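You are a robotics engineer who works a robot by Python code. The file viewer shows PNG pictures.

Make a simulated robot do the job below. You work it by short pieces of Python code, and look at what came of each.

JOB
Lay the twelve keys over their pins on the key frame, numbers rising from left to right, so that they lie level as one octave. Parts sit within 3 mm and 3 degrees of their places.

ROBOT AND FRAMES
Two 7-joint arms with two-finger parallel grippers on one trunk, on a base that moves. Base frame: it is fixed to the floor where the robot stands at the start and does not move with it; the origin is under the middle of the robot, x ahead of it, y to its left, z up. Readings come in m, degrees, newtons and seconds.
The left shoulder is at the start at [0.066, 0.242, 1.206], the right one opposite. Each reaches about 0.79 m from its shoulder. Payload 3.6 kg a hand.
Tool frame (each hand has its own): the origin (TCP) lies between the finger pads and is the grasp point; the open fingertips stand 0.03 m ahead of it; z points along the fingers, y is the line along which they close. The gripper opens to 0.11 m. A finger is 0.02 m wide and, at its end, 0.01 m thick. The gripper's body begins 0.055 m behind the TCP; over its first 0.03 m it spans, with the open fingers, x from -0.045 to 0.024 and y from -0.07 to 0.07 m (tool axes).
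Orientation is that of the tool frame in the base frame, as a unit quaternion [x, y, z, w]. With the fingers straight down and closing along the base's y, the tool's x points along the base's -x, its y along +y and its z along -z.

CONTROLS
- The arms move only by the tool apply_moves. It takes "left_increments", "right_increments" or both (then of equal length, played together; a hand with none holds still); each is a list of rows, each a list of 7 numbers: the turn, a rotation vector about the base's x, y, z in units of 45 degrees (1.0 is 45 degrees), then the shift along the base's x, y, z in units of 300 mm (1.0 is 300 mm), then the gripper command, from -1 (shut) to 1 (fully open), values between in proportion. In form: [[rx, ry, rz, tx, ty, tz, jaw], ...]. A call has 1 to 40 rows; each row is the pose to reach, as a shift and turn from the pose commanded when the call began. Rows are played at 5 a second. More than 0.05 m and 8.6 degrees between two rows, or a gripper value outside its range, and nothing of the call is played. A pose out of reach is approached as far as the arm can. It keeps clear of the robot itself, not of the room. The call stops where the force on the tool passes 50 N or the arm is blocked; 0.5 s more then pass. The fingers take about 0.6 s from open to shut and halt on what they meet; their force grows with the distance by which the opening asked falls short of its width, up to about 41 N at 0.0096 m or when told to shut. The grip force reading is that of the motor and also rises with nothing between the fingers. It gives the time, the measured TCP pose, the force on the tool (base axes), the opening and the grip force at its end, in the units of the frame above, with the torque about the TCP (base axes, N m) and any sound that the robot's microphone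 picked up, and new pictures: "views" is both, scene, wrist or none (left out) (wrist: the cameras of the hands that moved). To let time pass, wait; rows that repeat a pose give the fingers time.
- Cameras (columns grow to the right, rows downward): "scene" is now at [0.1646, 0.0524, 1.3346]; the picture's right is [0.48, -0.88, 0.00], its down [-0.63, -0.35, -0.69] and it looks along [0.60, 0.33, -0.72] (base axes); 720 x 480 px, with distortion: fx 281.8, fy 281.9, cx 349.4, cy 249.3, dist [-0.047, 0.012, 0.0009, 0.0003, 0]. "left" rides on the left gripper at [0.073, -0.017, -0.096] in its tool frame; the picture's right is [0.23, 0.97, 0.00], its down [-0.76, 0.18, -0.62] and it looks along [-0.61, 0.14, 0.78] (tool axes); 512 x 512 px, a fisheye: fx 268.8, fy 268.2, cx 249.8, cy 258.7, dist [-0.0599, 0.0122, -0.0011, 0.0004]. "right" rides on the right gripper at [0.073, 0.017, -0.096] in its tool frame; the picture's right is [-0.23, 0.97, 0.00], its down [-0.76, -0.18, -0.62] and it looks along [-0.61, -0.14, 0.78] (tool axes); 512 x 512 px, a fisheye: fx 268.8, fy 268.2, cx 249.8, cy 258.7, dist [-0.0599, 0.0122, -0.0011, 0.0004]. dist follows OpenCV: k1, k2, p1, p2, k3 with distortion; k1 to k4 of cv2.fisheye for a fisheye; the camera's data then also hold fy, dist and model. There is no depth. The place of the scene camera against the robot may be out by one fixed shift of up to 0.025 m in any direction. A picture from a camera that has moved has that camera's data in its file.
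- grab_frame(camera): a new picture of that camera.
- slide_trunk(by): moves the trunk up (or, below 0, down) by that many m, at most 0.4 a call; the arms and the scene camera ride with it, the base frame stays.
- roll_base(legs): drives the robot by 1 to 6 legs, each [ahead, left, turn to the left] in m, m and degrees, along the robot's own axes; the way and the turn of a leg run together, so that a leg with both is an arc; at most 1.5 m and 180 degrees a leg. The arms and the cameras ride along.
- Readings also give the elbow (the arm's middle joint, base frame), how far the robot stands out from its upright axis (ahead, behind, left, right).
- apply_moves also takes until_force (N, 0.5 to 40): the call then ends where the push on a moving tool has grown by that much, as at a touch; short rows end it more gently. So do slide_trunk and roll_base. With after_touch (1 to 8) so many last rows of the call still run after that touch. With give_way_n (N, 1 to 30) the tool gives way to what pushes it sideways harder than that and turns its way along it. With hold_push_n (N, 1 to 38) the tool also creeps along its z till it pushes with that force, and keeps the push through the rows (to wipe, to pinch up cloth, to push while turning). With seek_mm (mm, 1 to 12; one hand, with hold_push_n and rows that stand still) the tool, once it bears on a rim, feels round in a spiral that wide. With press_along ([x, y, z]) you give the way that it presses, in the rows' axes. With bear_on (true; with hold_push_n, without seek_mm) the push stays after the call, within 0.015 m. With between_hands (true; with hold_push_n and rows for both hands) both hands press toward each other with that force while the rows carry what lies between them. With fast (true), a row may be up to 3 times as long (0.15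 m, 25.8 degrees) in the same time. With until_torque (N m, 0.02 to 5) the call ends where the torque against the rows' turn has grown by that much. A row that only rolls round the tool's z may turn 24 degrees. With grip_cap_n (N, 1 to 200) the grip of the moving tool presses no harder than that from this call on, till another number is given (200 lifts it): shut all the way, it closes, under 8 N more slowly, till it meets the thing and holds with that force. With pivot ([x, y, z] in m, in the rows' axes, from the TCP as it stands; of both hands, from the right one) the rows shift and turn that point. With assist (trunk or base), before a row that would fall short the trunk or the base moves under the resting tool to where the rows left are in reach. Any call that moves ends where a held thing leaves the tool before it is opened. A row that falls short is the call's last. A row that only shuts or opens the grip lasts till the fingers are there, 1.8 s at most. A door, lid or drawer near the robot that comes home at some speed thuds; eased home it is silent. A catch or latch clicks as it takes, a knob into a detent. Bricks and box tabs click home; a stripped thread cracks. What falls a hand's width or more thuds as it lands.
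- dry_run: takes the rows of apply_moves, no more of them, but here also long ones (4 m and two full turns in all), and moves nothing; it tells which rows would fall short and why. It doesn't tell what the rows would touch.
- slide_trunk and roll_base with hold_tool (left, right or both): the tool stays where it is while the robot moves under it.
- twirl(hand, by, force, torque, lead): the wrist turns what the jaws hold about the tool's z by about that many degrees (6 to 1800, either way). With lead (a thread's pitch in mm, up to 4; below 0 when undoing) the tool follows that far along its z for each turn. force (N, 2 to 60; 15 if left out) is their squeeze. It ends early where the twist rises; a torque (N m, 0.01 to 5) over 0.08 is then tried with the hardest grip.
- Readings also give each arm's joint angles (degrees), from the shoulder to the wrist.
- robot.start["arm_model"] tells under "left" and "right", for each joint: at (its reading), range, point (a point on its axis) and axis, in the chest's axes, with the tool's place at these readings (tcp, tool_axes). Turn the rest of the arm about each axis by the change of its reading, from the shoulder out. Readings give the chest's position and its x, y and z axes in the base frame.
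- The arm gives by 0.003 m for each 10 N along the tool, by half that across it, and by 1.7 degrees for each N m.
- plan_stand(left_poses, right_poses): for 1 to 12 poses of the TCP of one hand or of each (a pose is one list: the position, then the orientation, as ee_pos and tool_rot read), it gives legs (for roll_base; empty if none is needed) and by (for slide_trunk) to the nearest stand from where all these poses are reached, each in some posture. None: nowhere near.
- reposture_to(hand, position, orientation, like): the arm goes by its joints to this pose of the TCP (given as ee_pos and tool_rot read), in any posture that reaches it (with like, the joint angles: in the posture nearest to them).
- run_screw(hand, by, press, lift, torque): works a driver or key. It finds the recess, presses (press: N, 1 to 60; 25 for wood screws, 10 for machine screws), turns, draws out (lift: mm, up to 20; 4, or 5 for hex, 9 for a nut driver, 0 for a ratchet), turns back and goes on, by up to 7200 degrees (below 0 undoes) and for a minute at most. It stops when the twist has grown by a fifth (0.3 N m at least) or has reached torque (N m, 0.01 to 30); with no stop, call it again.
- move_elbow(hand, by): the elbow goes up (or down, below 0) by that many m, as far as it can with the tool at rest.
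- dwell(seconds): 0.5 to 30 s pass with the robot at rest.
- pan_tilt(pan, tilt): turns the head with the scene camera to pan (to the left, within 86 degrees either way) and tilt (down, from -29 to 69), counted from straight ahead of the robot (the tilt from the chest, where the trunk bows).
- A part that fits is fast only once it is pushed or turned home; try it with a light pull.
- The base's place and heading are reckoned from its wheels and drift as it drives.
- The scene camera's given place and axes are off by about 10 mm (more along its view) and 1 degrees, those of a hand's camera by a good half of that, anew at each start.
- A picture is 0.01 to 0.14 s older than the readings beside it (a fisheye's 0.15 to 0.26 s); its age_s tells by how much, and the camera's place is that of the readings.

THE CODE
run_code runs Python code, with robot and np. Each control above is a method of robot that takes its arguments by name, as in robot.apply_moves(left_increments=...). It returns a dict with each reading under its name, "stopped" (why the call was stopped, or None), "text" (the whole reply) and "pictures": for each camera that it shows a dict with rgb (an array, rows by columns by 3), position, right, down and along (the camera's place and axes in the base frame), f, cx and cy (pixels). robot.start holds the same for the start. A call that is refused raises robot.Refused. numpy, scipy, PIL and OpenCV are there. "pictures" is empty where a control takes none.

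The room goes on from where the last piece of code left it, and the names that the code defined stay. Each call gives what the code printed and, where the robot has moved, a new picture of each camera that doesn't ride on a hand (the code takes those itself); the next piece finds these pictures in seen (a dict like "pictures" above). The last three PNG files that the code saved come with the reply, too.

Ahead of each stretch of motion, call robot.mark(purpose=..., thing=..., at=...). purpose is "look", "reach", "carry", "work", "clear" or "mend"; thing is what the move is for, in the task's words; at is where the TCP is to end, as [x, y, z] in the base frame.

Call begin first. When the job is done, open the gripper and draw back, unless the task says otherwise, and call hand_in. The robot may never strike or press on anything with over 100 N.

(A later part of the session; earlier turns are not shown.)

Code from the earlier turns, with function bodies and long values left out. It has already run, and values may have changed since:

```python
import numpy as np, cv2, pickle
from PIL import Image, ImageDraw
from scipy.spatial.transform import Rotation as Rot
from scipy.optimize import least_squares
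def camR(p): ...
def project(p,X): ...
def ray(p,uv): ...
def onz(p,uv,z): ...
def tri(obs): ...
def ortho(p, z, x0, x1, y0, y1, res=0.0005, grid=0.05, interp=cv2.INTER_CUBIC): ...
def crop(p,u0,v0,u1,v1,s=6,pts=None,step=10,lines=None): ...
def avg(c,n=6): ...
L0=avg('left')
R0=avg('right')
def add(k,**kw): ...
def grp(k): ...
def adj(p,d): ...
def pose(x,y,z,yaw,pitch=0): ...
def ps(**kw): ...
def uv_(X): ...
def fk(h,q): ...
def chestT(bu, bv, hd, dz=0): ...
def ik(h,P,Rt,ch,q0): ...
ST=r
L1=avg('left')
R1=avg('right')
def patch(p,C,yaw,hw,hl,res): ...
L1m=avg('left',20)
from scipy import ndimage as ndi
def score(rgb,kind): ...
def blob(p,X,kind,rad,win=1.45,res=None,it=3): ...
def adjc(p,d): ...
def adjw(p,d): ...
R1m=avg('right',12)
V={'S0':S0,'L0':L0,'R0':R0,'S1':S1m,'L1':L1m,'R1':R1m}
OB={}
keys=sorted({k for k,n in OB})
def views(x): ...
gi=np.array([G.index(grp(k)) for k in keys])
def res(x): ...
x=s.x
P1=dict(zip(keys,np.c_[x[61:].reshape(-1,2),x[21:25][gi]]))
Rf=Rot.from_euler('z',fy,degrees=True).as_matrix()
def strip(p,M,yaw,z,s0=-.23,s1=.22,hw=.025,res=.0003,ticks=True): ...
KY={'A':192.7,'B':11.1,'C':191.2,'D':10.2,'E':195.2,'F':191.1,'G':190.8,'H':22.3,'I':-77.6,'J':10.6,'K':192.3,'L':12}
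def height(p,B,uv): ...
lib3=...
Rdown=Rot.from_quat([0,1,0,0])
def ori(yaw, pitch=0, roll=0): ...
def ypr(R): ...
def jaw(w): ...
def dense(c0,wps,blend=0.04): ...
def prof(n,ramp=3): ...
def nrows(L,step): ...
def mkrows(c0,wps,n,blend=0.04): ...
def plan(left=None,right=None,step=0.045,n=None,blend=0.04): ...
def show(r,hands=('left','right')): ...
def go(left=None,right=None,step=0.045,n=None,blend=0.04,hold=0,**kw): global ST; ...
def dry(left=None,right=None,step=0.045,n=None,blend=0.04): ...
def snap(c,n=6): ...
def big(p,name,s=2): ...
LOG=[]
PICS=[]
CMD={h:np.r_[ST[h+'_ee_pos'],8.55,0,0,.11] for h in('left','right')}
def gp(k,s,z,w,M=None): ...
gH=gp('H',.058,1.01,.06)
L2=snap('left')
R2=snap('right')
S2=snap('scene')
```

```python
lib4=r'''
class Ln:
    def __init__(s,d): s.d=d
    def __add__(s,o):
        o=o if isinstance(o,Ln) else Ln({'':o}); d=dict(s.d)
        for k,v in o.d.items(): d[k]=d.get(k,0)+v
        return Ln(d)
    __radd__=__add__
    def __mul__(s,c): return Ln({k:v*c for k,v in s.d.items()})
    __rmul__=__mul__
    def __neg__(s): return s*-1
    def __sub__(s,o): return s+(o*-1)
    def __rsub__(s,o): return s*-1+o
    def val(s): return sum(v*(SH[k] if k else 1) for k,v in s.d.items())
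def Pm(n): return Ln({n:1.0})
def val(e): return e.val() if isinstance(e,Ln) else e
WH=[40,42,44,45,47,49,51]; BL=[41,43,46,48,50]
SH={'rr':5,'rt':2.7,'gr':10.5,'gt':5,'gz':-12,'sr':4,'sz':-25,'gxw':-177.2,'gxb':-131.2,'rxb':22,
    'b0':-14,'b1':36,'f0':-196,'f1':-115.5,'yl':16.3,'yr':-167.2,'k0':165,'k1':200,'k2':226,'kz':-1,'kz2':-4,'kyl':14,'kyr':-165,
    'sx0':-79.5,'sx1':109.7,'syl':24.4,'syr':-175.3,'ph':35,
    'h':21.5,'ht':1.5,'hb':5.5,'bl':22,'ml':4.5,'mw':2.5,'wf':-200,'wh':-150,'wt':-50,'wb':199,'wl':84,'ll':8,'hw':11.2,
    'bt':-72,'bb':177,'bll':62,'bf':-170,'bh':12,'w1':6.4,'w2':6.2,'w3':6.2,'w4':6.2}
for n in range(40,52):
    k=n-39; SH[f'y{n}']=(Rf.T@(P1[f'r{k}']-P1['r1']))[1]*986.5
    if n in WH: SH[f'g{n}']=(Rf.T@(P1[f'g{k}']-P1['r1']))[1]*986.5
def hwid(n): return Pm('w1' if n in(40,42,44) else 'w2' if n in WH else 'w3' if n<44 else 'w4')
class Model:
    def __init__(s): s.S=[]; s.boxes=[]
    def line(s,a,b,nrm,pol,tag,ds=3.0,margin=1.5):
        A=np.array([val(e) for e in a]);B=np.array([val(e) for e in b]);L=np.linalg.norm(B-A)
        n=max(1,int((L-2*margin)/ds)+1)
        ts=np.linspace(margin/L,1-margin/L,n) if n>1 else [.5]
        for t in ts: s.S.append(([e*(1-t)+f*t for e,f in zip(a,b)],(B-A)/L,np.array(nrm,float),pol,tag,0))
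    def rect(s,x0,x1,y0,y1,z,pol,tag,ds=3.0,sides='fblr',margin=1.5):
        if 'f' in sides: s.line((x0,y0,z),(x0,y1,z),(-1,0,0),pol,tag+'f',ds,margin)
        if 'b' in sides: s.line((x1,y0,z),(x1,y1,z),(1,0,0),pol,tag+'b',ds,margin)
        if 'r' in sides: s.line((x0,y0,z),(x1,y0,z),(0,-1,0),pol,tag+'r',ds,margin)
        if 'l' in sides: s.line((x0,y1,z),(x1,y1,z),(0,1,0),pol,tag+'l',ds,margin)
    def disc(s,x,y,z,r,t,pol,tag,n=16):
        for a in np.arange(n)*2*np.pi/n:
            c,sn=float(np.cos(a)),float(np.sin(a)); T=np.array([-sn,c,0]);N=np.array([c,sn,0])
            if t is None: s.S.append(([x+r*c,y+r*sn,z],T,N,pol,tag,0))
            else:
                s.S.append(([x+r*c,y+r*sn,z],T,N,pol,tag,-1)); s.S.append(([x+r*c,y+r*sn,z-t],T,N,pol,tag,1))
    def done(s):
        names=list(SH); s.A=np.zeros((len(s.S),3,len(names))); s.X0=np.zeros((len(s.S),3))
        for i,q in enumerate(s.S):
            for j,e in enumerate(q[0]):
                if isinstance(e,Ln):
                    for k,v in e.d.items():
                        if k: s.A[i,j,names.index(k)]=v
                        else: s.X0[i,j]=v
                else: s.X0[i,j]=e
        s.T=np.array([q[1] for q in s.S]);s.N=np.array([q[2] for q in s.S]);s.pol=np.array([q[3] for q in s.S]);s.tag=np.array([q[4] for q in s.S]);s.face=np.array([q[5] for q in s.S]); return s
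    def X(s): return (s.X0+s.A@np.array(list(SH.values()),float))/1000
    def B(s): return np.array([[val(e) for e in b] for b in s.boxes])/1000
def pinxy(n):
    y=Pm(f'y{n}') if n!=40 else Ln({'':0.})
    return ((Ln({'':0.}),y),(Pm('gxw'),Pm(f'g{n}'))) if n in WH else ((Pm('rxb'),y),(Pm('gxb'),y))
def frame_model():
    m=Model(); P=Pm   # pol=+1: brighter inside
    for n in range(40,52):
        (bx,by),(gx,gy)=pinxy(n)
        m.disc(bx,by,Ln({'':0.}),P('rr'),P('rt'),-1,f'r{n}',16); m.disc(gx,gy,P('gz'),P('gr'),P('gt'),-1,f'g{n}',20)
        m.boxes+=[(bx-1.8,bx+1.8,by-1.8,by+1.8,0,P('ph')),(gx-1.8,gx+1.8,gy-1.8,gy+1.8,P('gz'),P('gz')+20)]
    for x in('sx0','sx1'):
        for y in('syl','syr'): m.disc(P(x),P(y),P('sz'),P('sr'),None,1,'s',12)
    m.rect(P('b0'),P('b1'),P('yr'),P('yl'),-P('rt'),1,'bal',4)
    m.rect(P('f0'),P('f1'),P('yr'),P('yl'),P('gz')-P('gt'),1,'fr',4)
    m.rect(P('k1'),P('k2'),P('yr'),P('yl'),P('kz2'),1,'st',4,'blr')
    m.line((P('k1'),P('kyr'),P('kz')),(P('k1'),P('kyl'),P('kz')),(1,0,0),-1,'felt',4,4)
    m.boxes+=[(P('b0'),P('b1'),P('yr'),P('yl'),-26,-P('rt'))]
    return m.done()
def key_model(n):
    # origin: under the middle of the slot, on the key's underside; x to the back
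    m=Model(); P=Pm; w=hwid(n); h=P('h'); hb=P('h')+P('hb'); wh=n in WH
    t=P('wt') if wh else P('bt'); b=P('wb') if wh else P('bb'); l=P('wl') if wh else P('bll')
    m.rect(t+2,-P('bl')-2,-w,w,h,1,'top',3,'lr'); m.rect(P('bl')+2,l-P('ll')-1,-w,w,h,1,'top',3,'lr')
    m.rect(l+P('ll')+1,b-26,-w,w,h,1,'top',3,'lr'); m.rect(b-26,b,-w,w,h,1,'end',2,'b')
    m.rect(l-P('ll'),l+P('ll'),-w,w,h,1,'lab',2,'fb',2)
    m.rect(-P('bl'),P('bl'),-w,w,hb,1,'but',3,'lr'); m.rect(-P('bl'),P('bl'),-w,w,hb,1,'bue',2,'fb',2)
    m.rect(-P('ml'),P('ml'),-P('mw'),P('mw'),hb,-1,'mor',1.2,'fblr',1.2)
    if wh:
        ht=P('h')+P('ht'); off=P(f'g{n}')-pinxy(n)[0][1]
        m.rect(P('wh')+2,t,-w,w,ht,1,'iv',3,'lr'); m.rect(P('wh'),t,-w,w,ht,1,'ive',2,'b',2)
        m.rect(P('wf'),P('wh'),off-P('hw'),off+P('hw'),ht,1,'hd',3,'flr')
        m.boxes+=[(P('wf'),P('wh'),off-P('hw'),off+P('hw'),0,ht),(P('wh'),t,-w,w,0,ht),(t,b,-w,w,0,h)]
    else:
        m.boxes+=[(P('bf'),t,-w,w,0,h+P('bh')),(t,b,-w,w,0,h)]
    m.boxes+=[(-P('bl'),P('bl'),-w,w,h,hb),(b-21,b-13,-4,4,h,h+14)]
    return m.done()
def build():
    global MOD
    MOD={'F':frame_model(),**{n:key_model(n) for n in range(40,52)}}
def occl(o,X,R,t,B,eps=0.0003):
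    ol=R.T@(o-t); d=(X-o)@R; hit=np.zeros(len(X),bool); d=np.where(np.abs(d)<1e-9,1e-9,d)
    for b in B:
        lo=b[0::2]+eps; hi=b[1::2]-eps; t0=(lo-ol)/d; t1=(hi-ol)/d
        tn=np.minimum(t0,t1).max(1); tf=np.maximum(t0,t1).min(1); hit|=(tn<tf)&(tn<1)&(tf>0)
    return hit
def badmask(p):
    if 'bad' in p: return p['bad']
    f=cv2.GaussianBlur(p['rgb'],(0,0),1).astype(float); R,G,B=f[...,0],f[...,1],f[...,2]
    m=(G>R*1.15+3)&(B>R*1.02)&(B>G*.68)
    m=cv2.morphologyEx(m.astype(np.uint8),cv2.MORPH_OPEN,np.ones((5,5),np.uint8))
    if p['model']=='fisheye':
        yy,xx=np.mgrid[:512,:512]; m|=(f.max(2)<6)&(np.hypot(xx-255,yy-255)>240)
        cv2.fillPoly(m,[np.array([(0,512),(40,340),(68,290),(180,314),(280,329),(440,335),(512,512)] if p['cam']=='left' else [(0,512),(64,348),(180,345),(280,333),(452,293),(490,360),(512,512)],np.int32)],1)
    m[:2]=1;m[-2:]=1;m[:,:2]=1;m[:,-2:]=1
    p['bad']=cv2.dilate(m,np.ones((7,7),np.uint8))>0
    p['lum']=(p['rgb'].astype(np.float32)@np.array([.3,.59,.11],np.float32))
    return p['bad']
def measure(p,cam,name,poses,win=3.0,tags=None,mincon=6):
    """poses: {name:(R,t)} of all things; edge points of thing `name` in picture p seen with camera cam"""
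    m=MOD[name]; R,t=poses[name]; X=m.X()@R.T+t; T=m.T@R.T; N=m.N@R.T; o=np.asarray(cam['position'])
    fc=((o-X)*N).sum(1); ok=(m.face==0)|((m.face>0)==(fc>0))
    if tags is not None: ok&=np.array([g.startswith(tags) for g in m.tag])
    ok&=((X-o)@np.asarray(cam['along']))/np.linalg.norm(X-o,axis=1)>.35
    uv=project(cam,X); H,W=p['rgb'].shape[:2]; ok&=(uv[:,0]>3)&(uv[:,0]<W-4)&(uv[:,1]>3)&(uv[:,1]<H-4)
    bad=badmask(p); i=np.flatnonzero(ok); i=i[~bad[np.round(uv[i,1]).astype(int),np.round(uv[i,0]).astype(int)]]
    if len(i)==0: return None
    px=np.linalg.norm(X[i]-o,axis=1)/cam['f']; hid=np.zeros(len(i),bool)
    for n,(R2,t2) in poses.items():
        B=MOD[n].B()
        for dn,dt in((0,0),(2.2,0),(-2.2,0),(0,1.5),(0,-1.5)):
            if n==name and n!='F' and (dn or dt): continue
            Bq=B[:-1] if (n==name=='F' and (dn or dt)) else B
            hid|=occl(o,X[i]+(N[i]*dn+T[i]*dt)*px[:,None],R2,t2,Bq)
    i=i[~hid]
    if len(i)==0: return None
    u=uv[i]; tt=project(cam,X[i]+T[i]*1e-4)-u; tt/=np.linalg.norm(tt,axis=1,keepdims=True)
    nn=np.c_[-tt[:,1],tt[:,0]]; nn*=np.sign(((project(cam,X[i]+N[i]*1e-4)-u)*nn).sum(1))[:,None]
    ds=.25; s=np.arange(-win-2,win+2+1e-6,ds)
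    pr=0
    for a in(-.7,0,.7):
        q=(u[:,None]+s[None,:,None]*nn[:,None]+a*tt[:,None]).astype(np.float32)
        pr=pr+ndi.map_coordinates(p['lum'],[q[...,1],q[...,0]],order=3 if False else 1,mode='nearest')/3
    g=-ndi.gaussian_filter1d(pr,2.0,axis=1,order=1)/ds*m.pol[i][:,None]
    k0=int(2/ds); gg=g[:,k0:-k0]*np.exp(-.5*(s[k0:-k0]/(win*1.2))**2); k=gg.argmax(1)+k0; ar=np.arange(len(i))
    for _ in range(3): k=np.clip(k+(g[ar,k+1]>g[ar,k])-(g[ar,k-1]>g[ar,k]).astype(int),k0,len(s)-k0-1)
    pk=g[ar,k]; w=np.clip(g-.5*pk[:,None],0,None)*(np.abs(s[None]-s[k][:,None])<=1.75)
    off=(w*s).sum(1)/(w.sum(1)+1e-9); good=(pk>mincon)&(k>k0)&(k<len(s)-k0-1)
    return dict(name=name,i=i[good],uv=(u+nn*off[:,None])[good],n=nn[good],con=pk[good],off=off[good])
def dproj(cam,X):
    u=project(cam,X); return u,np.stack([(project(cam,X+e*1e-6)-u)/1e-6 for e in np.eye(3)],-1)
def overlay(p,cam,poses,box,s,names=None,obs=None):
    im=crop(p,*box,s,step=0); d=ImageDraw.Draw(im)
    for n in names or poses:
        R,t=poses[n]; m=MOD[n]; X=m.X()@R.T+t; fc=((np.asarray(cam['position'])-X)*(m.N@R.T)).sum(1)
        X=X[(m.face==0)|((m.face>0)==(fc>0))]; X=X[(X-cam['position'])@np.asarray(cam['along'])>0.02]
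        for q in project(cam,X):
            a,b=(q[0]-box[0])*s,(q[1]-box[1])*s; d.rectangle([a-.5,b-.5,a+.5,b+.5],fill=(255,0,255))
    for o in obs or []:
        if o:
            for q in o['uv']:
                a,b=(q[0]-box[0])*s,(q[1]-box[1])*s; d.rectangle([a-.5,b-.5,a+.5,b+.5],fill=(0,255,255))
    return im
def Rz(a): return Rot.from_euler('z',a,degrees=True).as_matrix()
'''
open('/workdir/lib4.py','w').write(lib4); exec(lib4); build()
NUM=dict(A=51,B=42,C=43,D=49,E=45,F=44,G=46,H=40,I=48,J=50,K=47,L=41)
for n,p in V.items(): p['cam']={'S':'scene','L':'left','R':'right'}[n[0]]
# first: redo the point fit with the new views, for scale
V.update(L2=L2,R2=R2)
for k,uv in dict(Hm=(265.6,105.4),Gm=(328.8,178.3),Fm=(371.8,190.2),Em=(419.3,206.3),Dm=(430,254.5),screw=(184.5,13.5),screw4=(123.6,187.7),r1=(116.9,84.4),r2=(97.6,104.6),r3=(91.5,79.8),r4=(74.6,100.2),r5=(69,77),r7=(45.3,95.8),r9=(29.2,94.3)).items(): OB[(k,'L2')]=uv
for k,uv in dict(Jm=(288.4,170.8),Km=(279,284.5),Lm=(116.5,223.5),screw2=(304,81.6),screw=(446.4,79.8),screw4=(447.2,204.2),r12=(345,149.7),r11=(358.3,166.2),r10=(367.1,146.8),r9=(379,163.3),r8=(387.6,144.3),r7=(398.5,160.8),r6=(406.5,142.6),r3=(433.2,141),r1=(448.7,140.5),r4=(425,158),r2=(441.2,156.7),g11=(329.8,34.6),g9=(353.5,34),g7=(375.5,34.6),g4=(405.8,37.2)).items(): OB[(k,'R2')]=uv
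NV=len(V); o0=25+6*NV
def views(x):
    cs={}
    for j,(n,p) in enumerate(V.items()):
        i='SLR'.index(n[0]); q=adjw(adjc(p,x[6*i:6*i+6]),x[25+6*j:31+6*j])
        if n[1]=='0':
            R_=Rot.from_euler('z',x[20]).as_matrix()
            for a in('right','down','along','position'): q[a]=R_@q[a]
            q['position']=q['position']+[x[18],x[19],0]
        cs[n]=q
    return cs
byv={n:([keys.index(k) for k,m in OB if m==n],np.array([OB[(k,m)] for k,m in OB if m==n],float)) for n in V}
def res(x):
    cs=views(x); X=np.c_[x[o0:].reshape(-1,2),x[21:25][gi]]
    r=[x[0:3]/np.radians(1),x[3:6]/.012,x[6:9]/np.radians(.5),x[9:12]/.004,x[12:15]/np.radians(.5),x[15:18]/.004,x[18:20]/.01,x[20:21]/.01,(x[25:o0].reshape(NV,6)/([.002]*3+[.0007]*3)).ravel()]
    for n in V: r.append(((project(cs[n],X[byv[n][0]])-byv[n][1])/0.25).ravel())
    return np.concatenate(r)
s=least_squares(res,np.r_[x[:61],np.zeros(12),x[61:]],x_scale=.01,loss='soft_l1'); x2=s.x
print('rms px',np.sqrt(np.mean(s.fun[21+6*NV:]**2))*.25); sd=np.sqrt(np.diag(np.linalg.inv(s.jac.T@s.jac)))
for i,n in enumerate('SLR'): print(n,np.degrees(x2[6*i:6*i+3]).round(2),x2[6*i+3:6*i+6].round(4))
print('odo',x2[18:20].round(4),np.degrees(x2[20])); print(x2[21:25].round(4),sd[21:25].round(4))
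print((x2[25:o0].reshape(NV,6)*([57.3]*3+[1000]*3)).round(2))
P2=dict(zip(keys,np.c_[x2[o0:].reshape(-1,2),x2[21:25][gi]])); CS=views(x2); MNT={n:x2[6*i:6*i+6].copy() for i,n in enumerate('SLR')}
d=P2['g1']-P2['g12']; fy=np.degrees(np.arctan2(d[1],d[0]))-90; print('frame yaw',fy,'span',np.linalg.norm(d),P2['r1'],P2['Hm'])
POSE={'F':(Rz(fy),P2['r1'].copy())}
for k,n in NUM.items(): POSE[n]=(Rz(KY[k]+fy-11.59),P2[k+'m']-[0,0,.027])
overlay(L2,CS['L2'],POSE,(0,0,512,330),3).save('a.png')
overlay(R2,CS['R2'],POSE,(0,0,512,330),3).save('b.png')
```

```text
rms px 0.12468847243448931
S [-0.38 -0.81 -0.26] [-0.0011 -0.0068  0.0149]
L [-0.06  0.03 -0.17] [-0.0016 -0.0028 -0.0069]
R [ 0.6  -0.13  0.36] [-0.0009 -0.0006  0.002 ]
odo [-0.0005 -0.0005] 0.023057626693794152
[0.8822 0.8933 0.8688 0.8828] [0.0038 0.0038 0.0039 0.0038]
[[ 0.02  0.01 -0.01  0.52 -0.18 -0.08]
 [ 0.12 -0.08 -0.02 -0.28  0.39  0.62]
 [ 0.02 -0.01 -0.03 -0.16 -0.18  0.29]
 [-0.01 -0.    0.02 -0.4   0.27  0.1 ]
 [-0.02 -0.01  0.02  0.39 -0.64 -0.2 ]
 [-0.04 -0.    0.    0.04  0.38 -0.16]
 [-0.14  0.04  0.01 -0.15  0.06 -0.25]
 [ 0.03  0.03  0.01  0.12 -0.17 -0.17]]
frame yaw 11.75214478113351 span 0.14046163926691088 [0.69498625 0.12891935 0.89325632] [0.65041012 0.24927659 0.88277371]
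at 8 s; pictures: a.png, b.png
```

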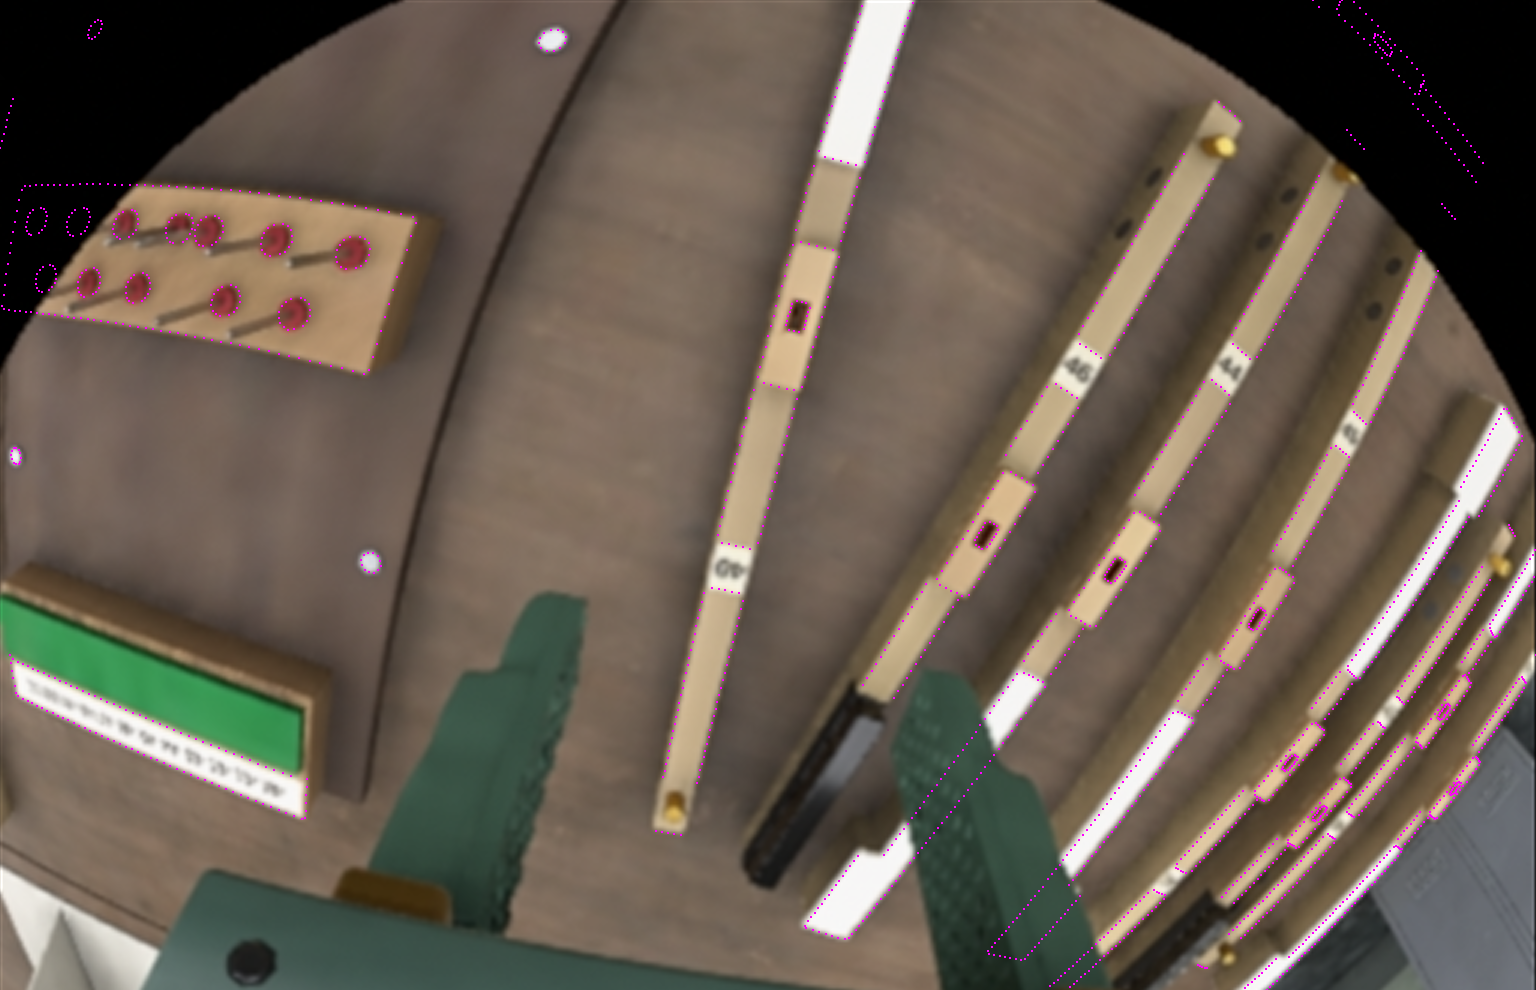

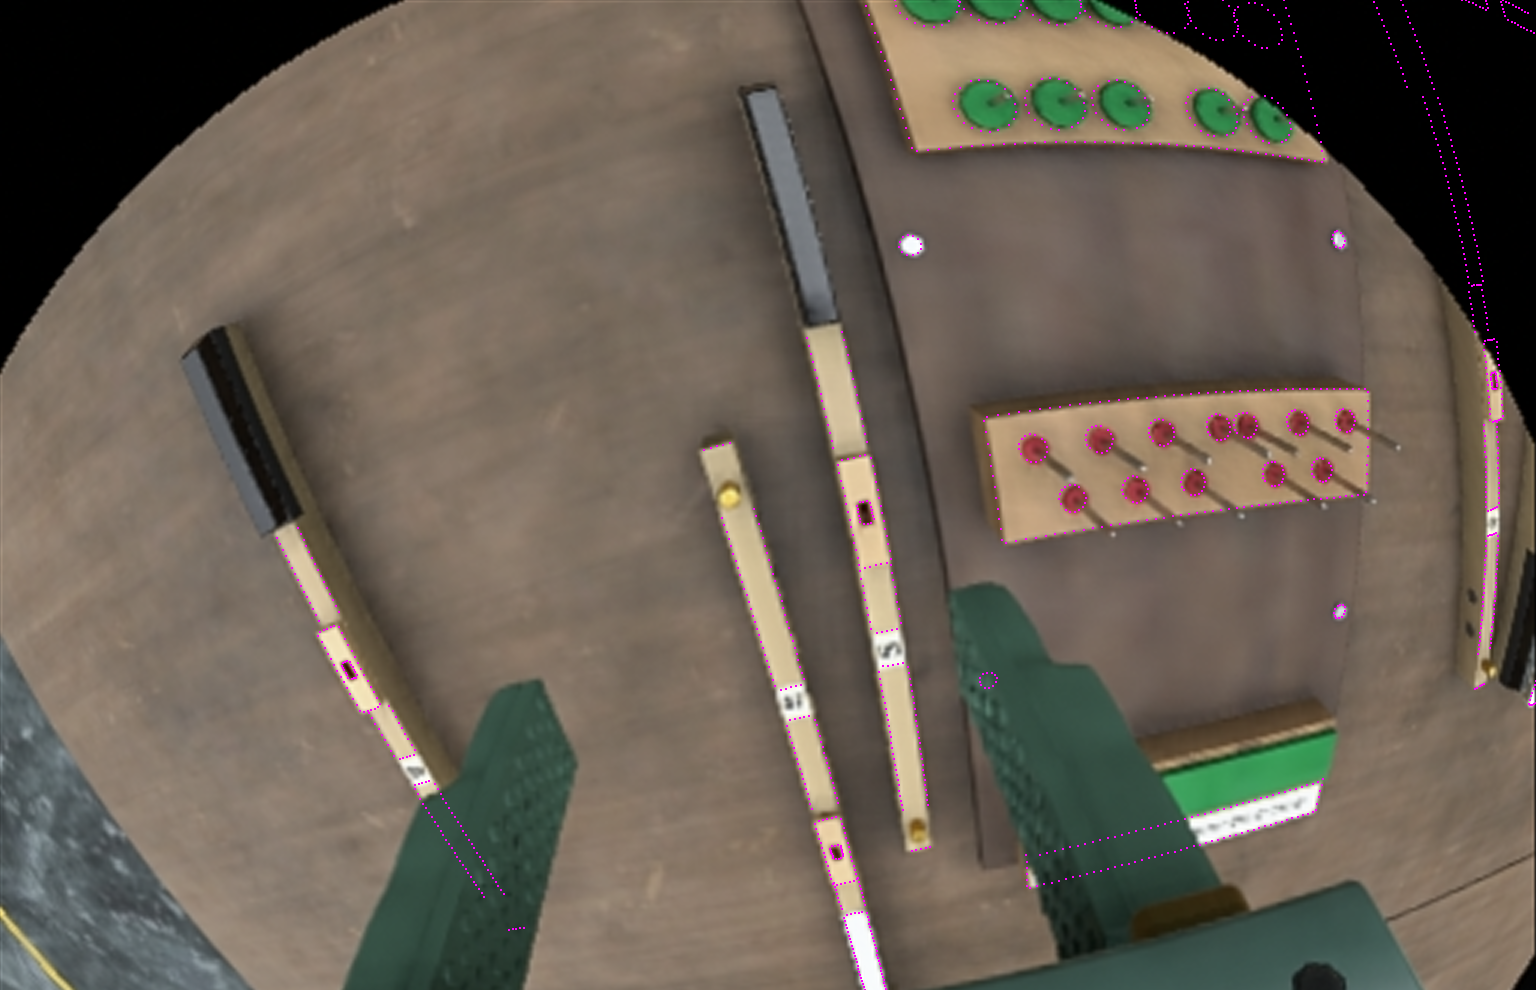

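```python
lib5=r'''
import scipy.sparse as sp
def camof(p):
    return adjw(adjc(p,MNT[p['cam']]),p.get('dv',np.zeros(6)))
def skew(v): return np.array([[0,-v[2],v[1]],[v[2],0,-v[0]],[-v[1],v[0],0]])
BIAS={'left':0.,'right':0.,'scene':0.}
def solve(data,INST,free_inst,free_shape=(),free_mnt=(),free_view=True,prior=None,it=6,sig=.35,bias=False,verbose=True):
    """data: list of (picture, instance key, edge obs); INST: {key:[R,t]}.
       prior: list of functions giving (residual, {(block,idx):coef})"""
    pics=[]
    for p,_,_ in data:
        if not any(p is q for q in pics): pics.append(p)
    idx={}; n=0
    def blk(k,m):
        nonlocal n
        idx[k]=n; n+=m
    for k in free_inst: blk(('I',k),6)
    for c in free_mnt: blk(('M',c),6)
    if free_view:
        for p in pics: blk(('V',id(p)),6); p.setdefault('dv',np.zeros(6))
    for k in free_shape: blk(('S',k),1)
    if bias:
        for c in BIAS: blk(('B',c),1)
    names=list(SH); si=[names.index(k) for k in free_shape]; SH0=dict(SH)
    for itn in range(it):
        H=np.zeros((n,n)); g=np.zeros(n); allr=[]
        for p,k,o in data:
            cam=camof(p); m=MOD[o['name']]; R,t=INST[k]; Xl=m.X()[o['i']]; X=Xl@R.T+t
            u,D=dproj(cam,X); pol=m.pol[o['i']]; r=((u-o['uv'])*o['n']).sum(1)+BIAS[p['cam']]*pol; d=np.einsum('ni,nij->nj',o['n'],D)
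            o['r']=r; cols=[];J=[]
            def put(key,M):
                if key in idx: cols.extend(range(idx[key],idx[key]+M.shape[1])); J.append(M)
            put(('I',k),np.c_[np.cross(X-t,d),d])
            Jv=-np.c_[np.cross(X-cam['position'],d),d]; put(('V',id(p)),Jv)
            Rc=camR(cam); put(('M',p['cam']),np.c_[Jv[:,:3]@Rc.T,Jv[:,3:]@Rc.T])
            if si: cols.extend(idx[('S',s)] for s in free_shape); J.append(np.einsum('nj,njk->nk',d@R,m.A[o['i']][:,:,si])/1000)
            put(('B',p['cam']),pol[:,None].astype(float))
            c=max(.3,1.5*.6**itn); w=1/(1+(r/c)**2)/sig**2*np.clip(o['con']/20,.3,1)*o.get('w',1); allr.append(r)
            if not J: continue
            J=np.hstack(J); H[np.ix_(cols,cols)]+=J.T@(J*w[:,None]); g[cols]+=J.T@(w*r)
        def pr(r,co,s):
            co={idx[k]+j:v for (k,j),v in co.items() if k in idx}
            for a,va in co.items():
                g[a]+=va*r/s**2
                for b,vb in co.items(): H[a,b]+=va*vb/s**2
        for c in free_mnt:
            for j in range(6): pr(MNT[c][j],{(('M',c),j):1},([.017]*3+[.012]*3 if c=='scene' else [.009]*3+[.004]*3)[j])
        if free_view:
            for p in pics:
                for j in range(6): pr(p['dv'][j],{(('V',id(p)),j):1},p.get('sv',[.0015]*3+[.0007]*3)[j])
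        for k in free_shape: pr(SH[k]-SH0[k],{(('S',k),0):1},1.5)
        if bias:
            for c in BIAS: pr(BIAS[c],{(('B',c),0):1},.3)
        for k in free_inst:
            for j in range(6): pr(0,{(('I',k),j):1},.1 if j<3 else .02)
        if prior: prior(pr,INST)
        dx=-np.linalg.solve(H,g)
        for key,a in idx.items():
            if key[0]=='I': INST[key[1]]=[Rot.from_rotvec(dx[a:a+3]).as_matrix()@INST[key[1]][0],INST[key[1]][1]+dx[a+3:a+6]]
            elif key[0]=='M': MNT[key[1]]=MNT[key[1]]+dx[a:a+6]
            elif key[0]=='S': SH[key[1]]+=dx[a]
            elif key[0]=='B': BIAS[key[1]]+=dx[a]
        if free_view:
            for p in pics: a=idx[('V',id(p))]; p['dv']=p['dv']+dx[a:a+6]
    allr=np.concatenate(allr); C=np.linalg.inv(H); sd=np.sqrt(np.diag(C))
    if verbose: print('edges',len(allr),'median |r|',np.median(np.abs(allr)).round(3),'>0.7px',np.mean(np.abs(allr)>.7).round(3))
    return {k:sd[a:a+(6 if k[0] in'IMV' else 1)] for k,a in idx.items()}
def eul(R):
    e=Rot.from_matrix(R).as_euler('ZYX',degrees=True); return np.array([e[0],-e[1],e[2]])
def level(keys,tied=()):
    def f(pr,INST):
        for k in keys:
            z=INST[k][0][:,2]; pr(-z[1],{(('I',k),0):1},2e-5); pr(z[0],{(('I',k),1):1},2e-5)
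        for k in tied[1:]: pr(INST[k][1][2]-INST[tied[0]][1][2],{(('I',k),5):1,(('I',tied[0]),5):-1},3e-5)
    return f
'''
open('/workdir/lib5.py','w').write(lib5); exec(lib5)
MNT={'scene':MNT['S'],'left':MNT['L'],'right':MNT['R']}
for j,(n,p) in enumerate(V.items()):
    a=adjc(p,MNT[p['cam']]); b=CS[n]
    p['dv']=np.r_[Rot.from_matrix(camR(b).T@camR(a)).as_rotvec(),b['position']-a['position']]
    if n[1]=='0': p['sv']=[.0015,.0015,.005,.003,.003,.001]
S2['dv']=np.zeros(6); V['S2']=S2
INST={k:list(v) for k,v in POSE.items()}
KEYS=list(range(40,52))
fs=[k for k in SH if k not in('ph','h','bf','bh','y40') ]
for win in(2.5,1.5):
    data=[]
    for n,p in V.items():
        cam=camof(p)
        for k in INST:
            o=measure(p,cam,k,INST,win)
            if o and len(o['i'])>5: data.append((p,k,o))
    sd=solve(data,INST,list(INST),fs,['left','right','scene'],prior=level(list(INST),KEYS),bias=True)
for c in MNT: print(c,np.degrees(MNT[c][:3]).round(2),(MNT[c][3:]*1000).round(1),(sd[('M',c)]*([57.3]*3+[1000]*3)).round(2),BIAS[c])
for n,p in V.items(): print(n,(p['dv']*([57.3]*3+[1000]*3)).round(2))
print({k:round(float(v),2) for k,v in SH.items()})
for k in INST: print(k,INST[k][1].round(4),eul(INST[k][0]).round(2))
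overlay(L2,camof(L2),INST,(0,0,450,300),3.3,names=['F'],obs=[o for p,k,o in data if p is L2]).save('a.png')
overlay(S2,camof(S2),INST,(200,170,520,420),4.5,names=['F'],obs=[o for p,k,o in data if p is S2]).save('b.png')
```

```text
edges 23180 median |r| 0.1 >0.7px 0.014
edges 23282 median |r| 0.099 >0.7px 0.009
scene [-0.26 -0.77 -0.26] [-3.8 -7.1 15.8] [0.05 0.1  0.12 2.5  2.33 2.49] 0.17097322192969477
left [-0.11  0.15 -0.18] [-0.4 -1.2 -5.4] [0.05 0.1  0.12 2.2  2.26 2.34] 0.32396332695599445
right [ 0.67 -0.11  0.31] [1.9 0.3 3.4] [0.05 0.1  0.12 2.27 2.42 2.44] 0.2046402787052523
S0 [ 0.02 -0.01  0.01  0.06 -0.81 -0.73]
L0 [ 0.04 -0.05 -0.04 -2.38  1.    0.97]
R0 [-0.02  0.01 -0.03 -1.48 -0.16  0.86]
S1 [-0.01  0.01  0.01  0.05  0.07  0.21]
L1 [-0.01  0.09 -0.    0.28 -0.35  0.17]
R1 [-0.02  0.02 -0.03  0.18  0.3  -0.09]
L2 [-0.02 -0.05  0.01 -0.31  0.19 -0.54]
R2 [ 0.05 -0.01  0.02 -0.02 -0.23 -0.41]
S2 [-0.    0.01 -0.    0.03  0.02  0.12]
{'rr': 5.3, 'rt': 2.59, 'gr': 10.58, 'gt': 3.88, 'gz': -11.52, 'sr': 3.38, 'sz': -25.28, 'gxw': -177.22, 'gxb': -131.35, 'rxb': 21.8, 'b0': -13.73, 'b1': 35.2, 'f0': -192.98, 'f1': -116.15, 'yl': 15.83, 'yr': -166.55, 'k0': 165.0, 'k1': 200.8, 'k2': 225.86, 'kz': -2.25, 'kz2': -5.68, 'kyl': 13.95, 'kyr': -165.04, 'sx0': -79.81, 'sx1': 109.3, 'syl': 24.22, 'syr': -175.16, 'ph': 35.0, 'h': 21.5, 'ht': 1.54, 'hb': 6.02, 'bl': 21.38, 'ml': 5.25, 'mw': 2.63, 'wf': -200.16, 'wh': -150.22, 'wt': -50.02, 'wb': 198.75, 'wl': 84.51, 'll': 8.05, 'hw': 11.24, 'bt': -71.88, 'bb': 176.97, 'bll': 62.7, 'bf': -170.0, 'bh': 12.0, 'w1': 5.91, 'w2': 5.94, 'w3': 5.77, 'w4': 5.83, 'y40': 0.0, 'g40': -4.78, 'y41': -14.24, 'y42': -29.08, 'g42': -27.59, 'y43': -42.3, 'y44': -56.47, 'g44': -51.8, 'y45': -70.37, 'g45': -75.23, 'y46': -83.6, 'y47': -97.08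, 'g47': -98.85, 'y48': -110.53, 'y49': -122.94, 'g49': -122.83, 'y50': -137.39, 'y51': -150.74, 'g51': -145.92}
F [0.6965 0.1319 0.8933] [11.79 -0.   -0.  ]
51 [0.5741 0.6541 0.8545] [-167.1    0.    -0. ]
42 [0.5626 0.5857 0.8545] [11.53  0.   -0.  ]
43 [0.6512 0.5711 0.8545] [-168.45    0.      0.  ]
49 [0.6475 0.5229 0.8545] [10.75  0.    0.  ]
45 [0.6209 0.4445 0.8545] [-164.72   -0.      0.  ]
44 [0.6495 0.3825 0.8545] [-168.75   -0.      0.  ]
46 [0.6703 0.3391 0.8545] [-169.08   -0.      0.  ]
40 [0.6517 0.2522 0.8545] [22.52 -0.   -0.  ]
48 [0.4097 0.3247 0.8545] [-77.47  -0.    -0.  ]
50 [ 0.7566 -0.0762  0.8545] [10.65 -0.   -0.  ]
47 [ 0.9241 -0.0856  0.8545] [-167.43    0.     -0.  ]
41 [ 0.8067 -0.2969  0.8545] [12.9 -0.   0. ]
at 8 s; pictures: a.png, b.png
```

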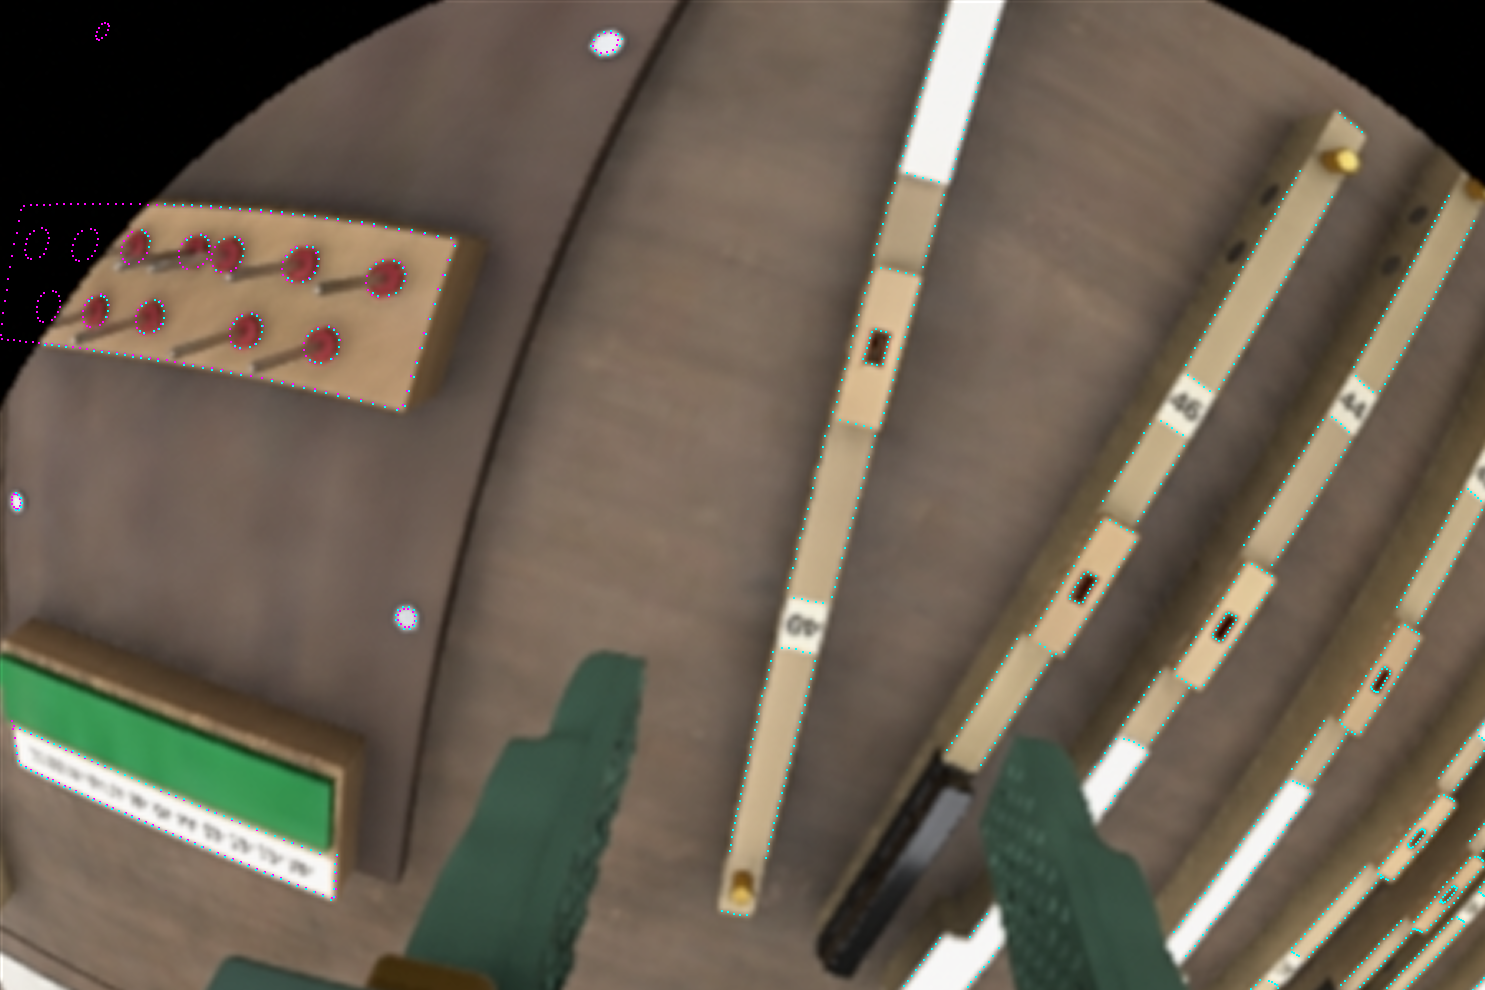

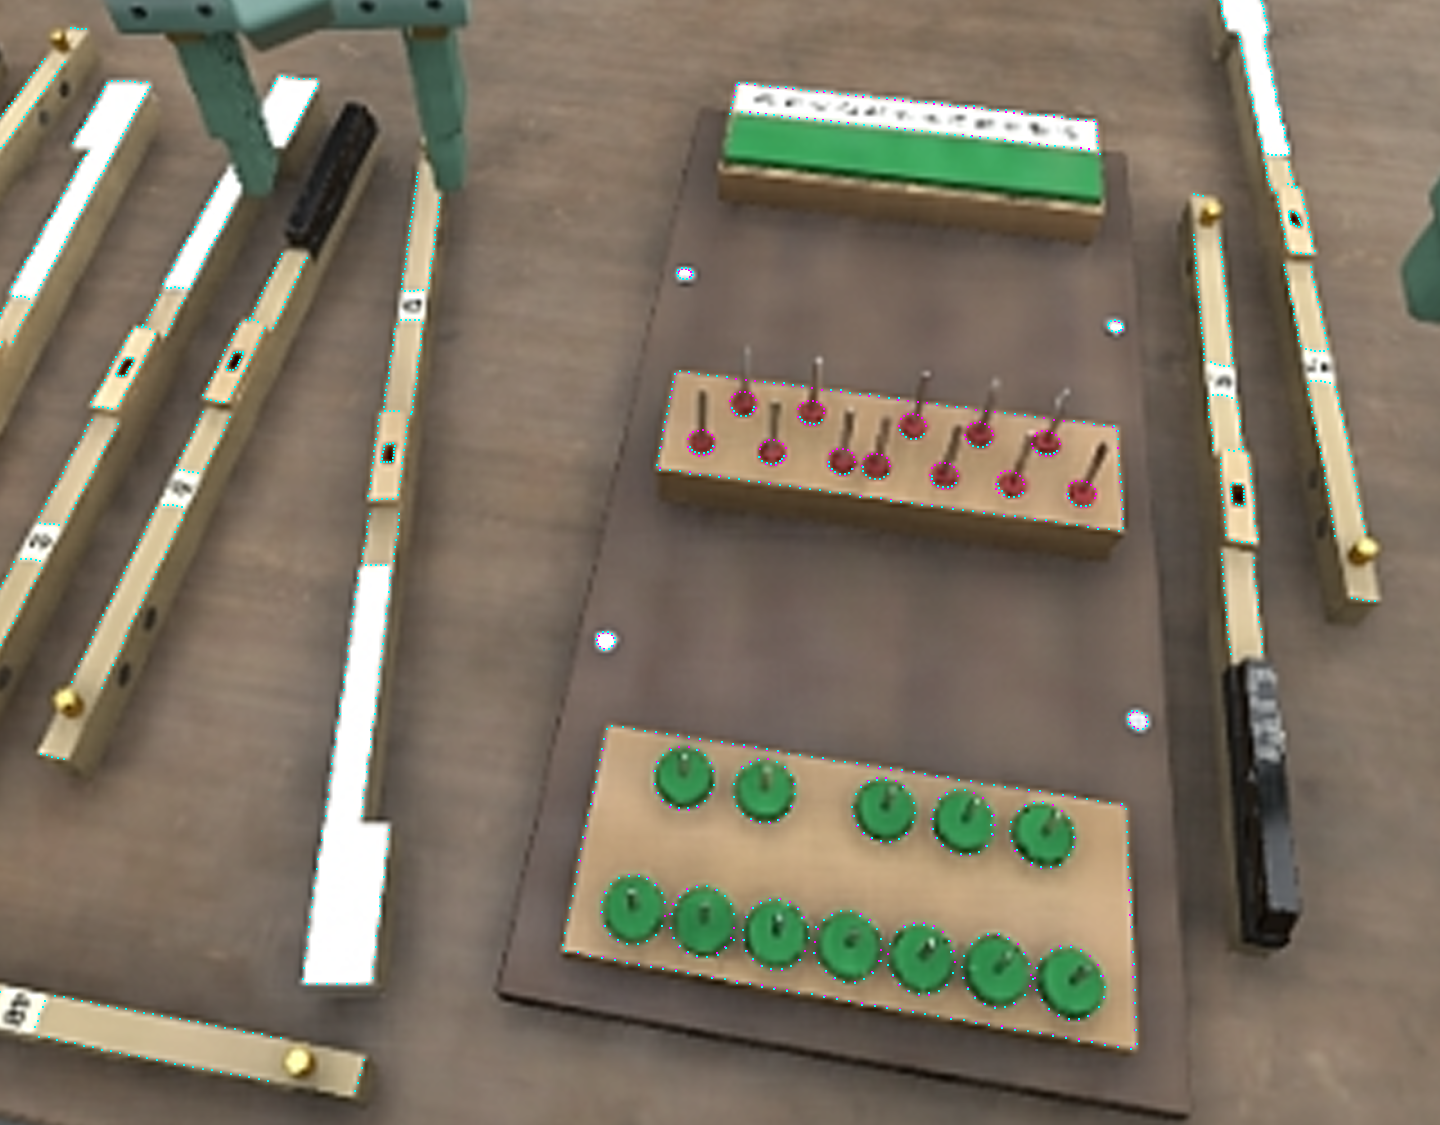

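```python
NUM['B'],NUM['D']=49,42
INST[42],INST[49]=INST[49],INST[42]
lib4=lib4.replace("off=P(f'g{n}')-pinxy(n)[0][1]","off=P(f'o{n}')")
SHs=dict(SH); exec(lib4); SH.update(SHs)
for n,o in zip(WH,[-4.7,0,4.7,-5,-1.7,1.7,5]): SH[f'o{n}']=o
SH.update(y42=-28.2,g42=-28.2,y49=-124,g49=-122.3); build()
fs=[k for k in SH if k not in('ph','h','bf','bh','y40') ]
def gather(views,inst,win,names=None):
    data=[]
    for p in views:
        cam=camof(p)
        for k in names or inst:
            o=measure(p,cam,k,inst,win)
            if o and len(o['i'])>5: data.append((p,k,o))
    return data
for win in(2,1.5):
    data=gather(V.values(),INST,win)
    sd=solve(data,INST,list(INST),fs,['left','right','scene'],prior=level(list(INST),KEYS),bias=True)
for c in MNT: print(c,np.degrees(MNT[c][:3]).round(2),(MNT[c][3:]*1000).round(1),BIAS[c])
print({k:round(float(v),2) for k,v in SH.items()})
for k in INST: print(k,INST[k][1].round(4),eul(INST[k][0]).round(2))
a=[np.array(crop(p,*b,12)) for p,b in[(L1m,(115,180,165,240)),(L2,(155,188,205,248))]]
b=[np.array(crop(p,*b,12)) for p,b in[(L1m,(325,222,375,282)),(L2,(288,214,338,274))]]
Image.fromarray(np.vstack([np.hstack(a),np.hstack(b)])).save('a.png')
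```

```text
edges 23108 median |r| 0.097 >0.7px 0.009
edges 23098 median |r| 0.097 >0.7px 0.009
scene [-0.26 -0.77 -0.26] [-4.  -7.2 16. ] 0.17048867800635212
left [-0.11  0.15 -0.18] [-0.4 -1.1 -5.4] 0.32524561944625613
right [ 0.67 -0.11  0.31] [2.1 0.4 3.5] 0.20566815278578954
{'rr': 5.3, 'rt': 2.73, 'gr': 10.57, 'gt': 3.93, 'gz': -11.59, 'sr': 3.38, 'sz': -25.42, 'gxw': -177.15, 'gxb': -131.3, 'rxb': 21.79, 'b0': -13.71, 'b1': 35.19, 'f0': -192.89, 'f1': -116.1, 'yl': 15.88, 'yr': -166.43, 'k0': 165.0, 'k1': 200.8, 'k2': 225.81, 'kz': -2.47, 'kz2': -5.87, 'kyl': 13.95, 'kyr': -165.04, 'sx0': -79.76, 'sx1': 109.26, 'syl': 24.26, 'syr': -175.03, 'ph': 35.0, 'h': 21.5, 'ht': 1.53, 'hb': 6.03, 'bl': 21.37, 'ml': 5.25, 'mw': 2.62, 'wf': -200.06, 'wh': -150.23, 'wt': -50.01, 'wb': 198.65, 'wl': 84.45, 'll': 8.04, 'hw': 11.23, 'bt': -71.89, 'bb': 176.88, 'bll': 62.67, 'bf': -170.0, 'bh': 12.0, 'w1': 5.92, 'w2': 5.92, 'w3': 5.77, 'w4': 5.83, 'y40': 0.0, 'g40': -4.68, 'y41': -14.17, 'y42': -28.31, 'g42': -28.1, 'y43': -42.23, 'y44': -56.45, 'g44': -51.66, 'y45': -70.16, 'g45': -75.25, 'y46': -83.5, 'y47': -97.02, 'g47': -98.71, 'y48': -110.42, 'y49': -123.8, 'g49': -122.32, 'y50': -137.27, 'y51': -150.63, 'g51': -145.78, 'o40': -4.8, 'o42': -0.03, 'o44': 4.63, 'o45': -4.79, 'o47': -1.78, 'o49': 1.67, 'o51': 4.82}
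F [0.6965 0.132  0.8936] [11.79 -0.   -0.  ]
51 [0.5743 0.654  0.8547] [-167.1    0.    -0. ]
42 [0.6476 0.5229 0.8547] [10.73  0.    0.  ]
43 [0.6512 0.5711 0.8546] [-168.45    0.      0.  ]
49 [0.5627 0.5857 0.8546] [11.55  0.   -0.  ]
45 [0.621  0.4445 0.8547] [-164.72   -0.     -0.  ]
44 [0.6496 0.3826 0.8547] [-168.75   -0.      0.  ]
46 [0.6703 0.3391 0.8546] [-169.08   -0.      0.  ]
40 [0.6518 0.2523 0.8547] [22.51 -0.   -0.  ]
48 [0.4099 0.3247 0.8546] [-77.47  -0.    -0.  ]
50 [ 0.7566 -0.0759  0.8546] [10.65 -0.   -0.  ]
47 [ 0.924  -0.0854  0.8547] [-167.44    0.     -0.  ]
41 [ 0.8067 -0.2966  0.8547] [12.89 -0.    0.  ]
at 8 s; pictures: a.png
```

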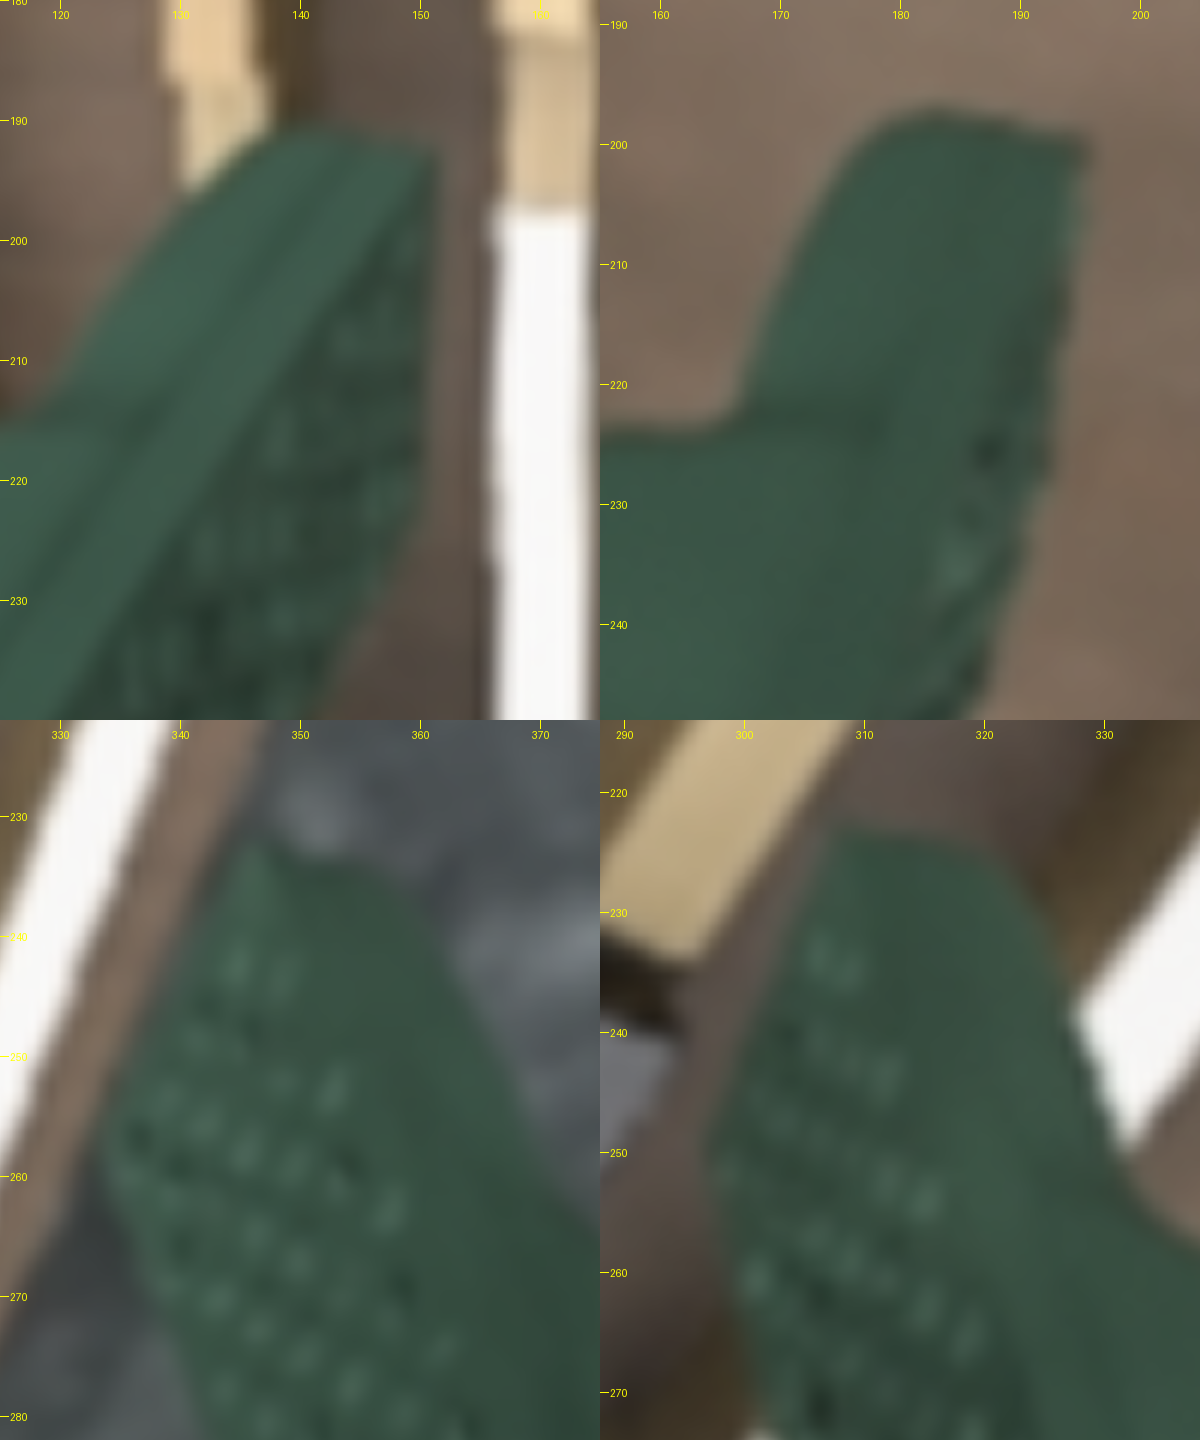

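```python
a=[np.array(crop(p,*b,12)) for p,b in[(R1m,(125,222,175,282)),(R2,(155,214,205,274))]]
b=[np.array(crop(p,*b,12)) for p,b in[(R1m,(340,180,390,240)),(R2,(305,184,355,244))]]
Image.fromarray(np.vstack([np.hstack(a),np.hstack(b)])).save('a.png')
NOMR={'left':np.array([[0.2272,0.9738,0],[-0.7615,0.1777,-0.6233],[-0.607,0.1416,0.782]]),'right':np.array([[-0.2272,0.9738,0],[-0.7615,-0.1777,-0.6233],[-0.607,-0.1416,0.782]])}
for h,ps in(('left',[L0,L1,L2]),('right',[R0,R1,R2])):
    Rs=[];ts=[]
    for p,st in zip(ps,[robot.start,LOG[0][2] if False else None,None]):
        pass
NOMT={'left':np.array([.0725,-.0165,-.0955]),'right':np.array([.0725,.0165,-.0955])}
def toolcam(h,m=None):
    p=dict(L0 if h=='left' else R0); p['right'],p['down'],p['along']=NOMR[h]; p['position']=NOMT[h]
    return adjc(p,MNT[h] if m is None else m)
def fingerfit(h,obs):
    c=toolcam(h)
    def f(x):
        q=dict(c); q['position']=c['position']+x[:3]
        return np.concatenate([project(q,[sx*x[3],sy*(g/2+x[4]),.03])-uv for g,sx,sy,uv in obs])
    s=least_squares(f,[0,0,0,.009,0]); print(h,'cam in tool',(c['position']*1000).round(1),'corr',(s.x*1000).round(2),s.fun.round(1)); return s.x
FO={'left':[(.1099,1,-1,(151.7,192)),(.1099,1,1,(346.3,232.2)),(.1099,-1,-1,(150.5,222.5)),(.1099,-1,1,(333.5,258.5)),(.0606,1,-1,(196.2,199.2)),(.0606,1,1,(307.8,222.3)),(.0606,-1,1,(296.2,249.5))]}
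fingerfit('left',FO['left'])
```

```text
left cam in tool [ 76.5 -17.9 -99. ] corr [-2.52  0.54  5.49  9.71  0.04] [-0.  -0.1  0.  -0.1 -0.2  0.  -0.1 -0.7  0.2  0.  -0.   0.2  0.1  0.6]
at 8 s; pictures: a.png
```

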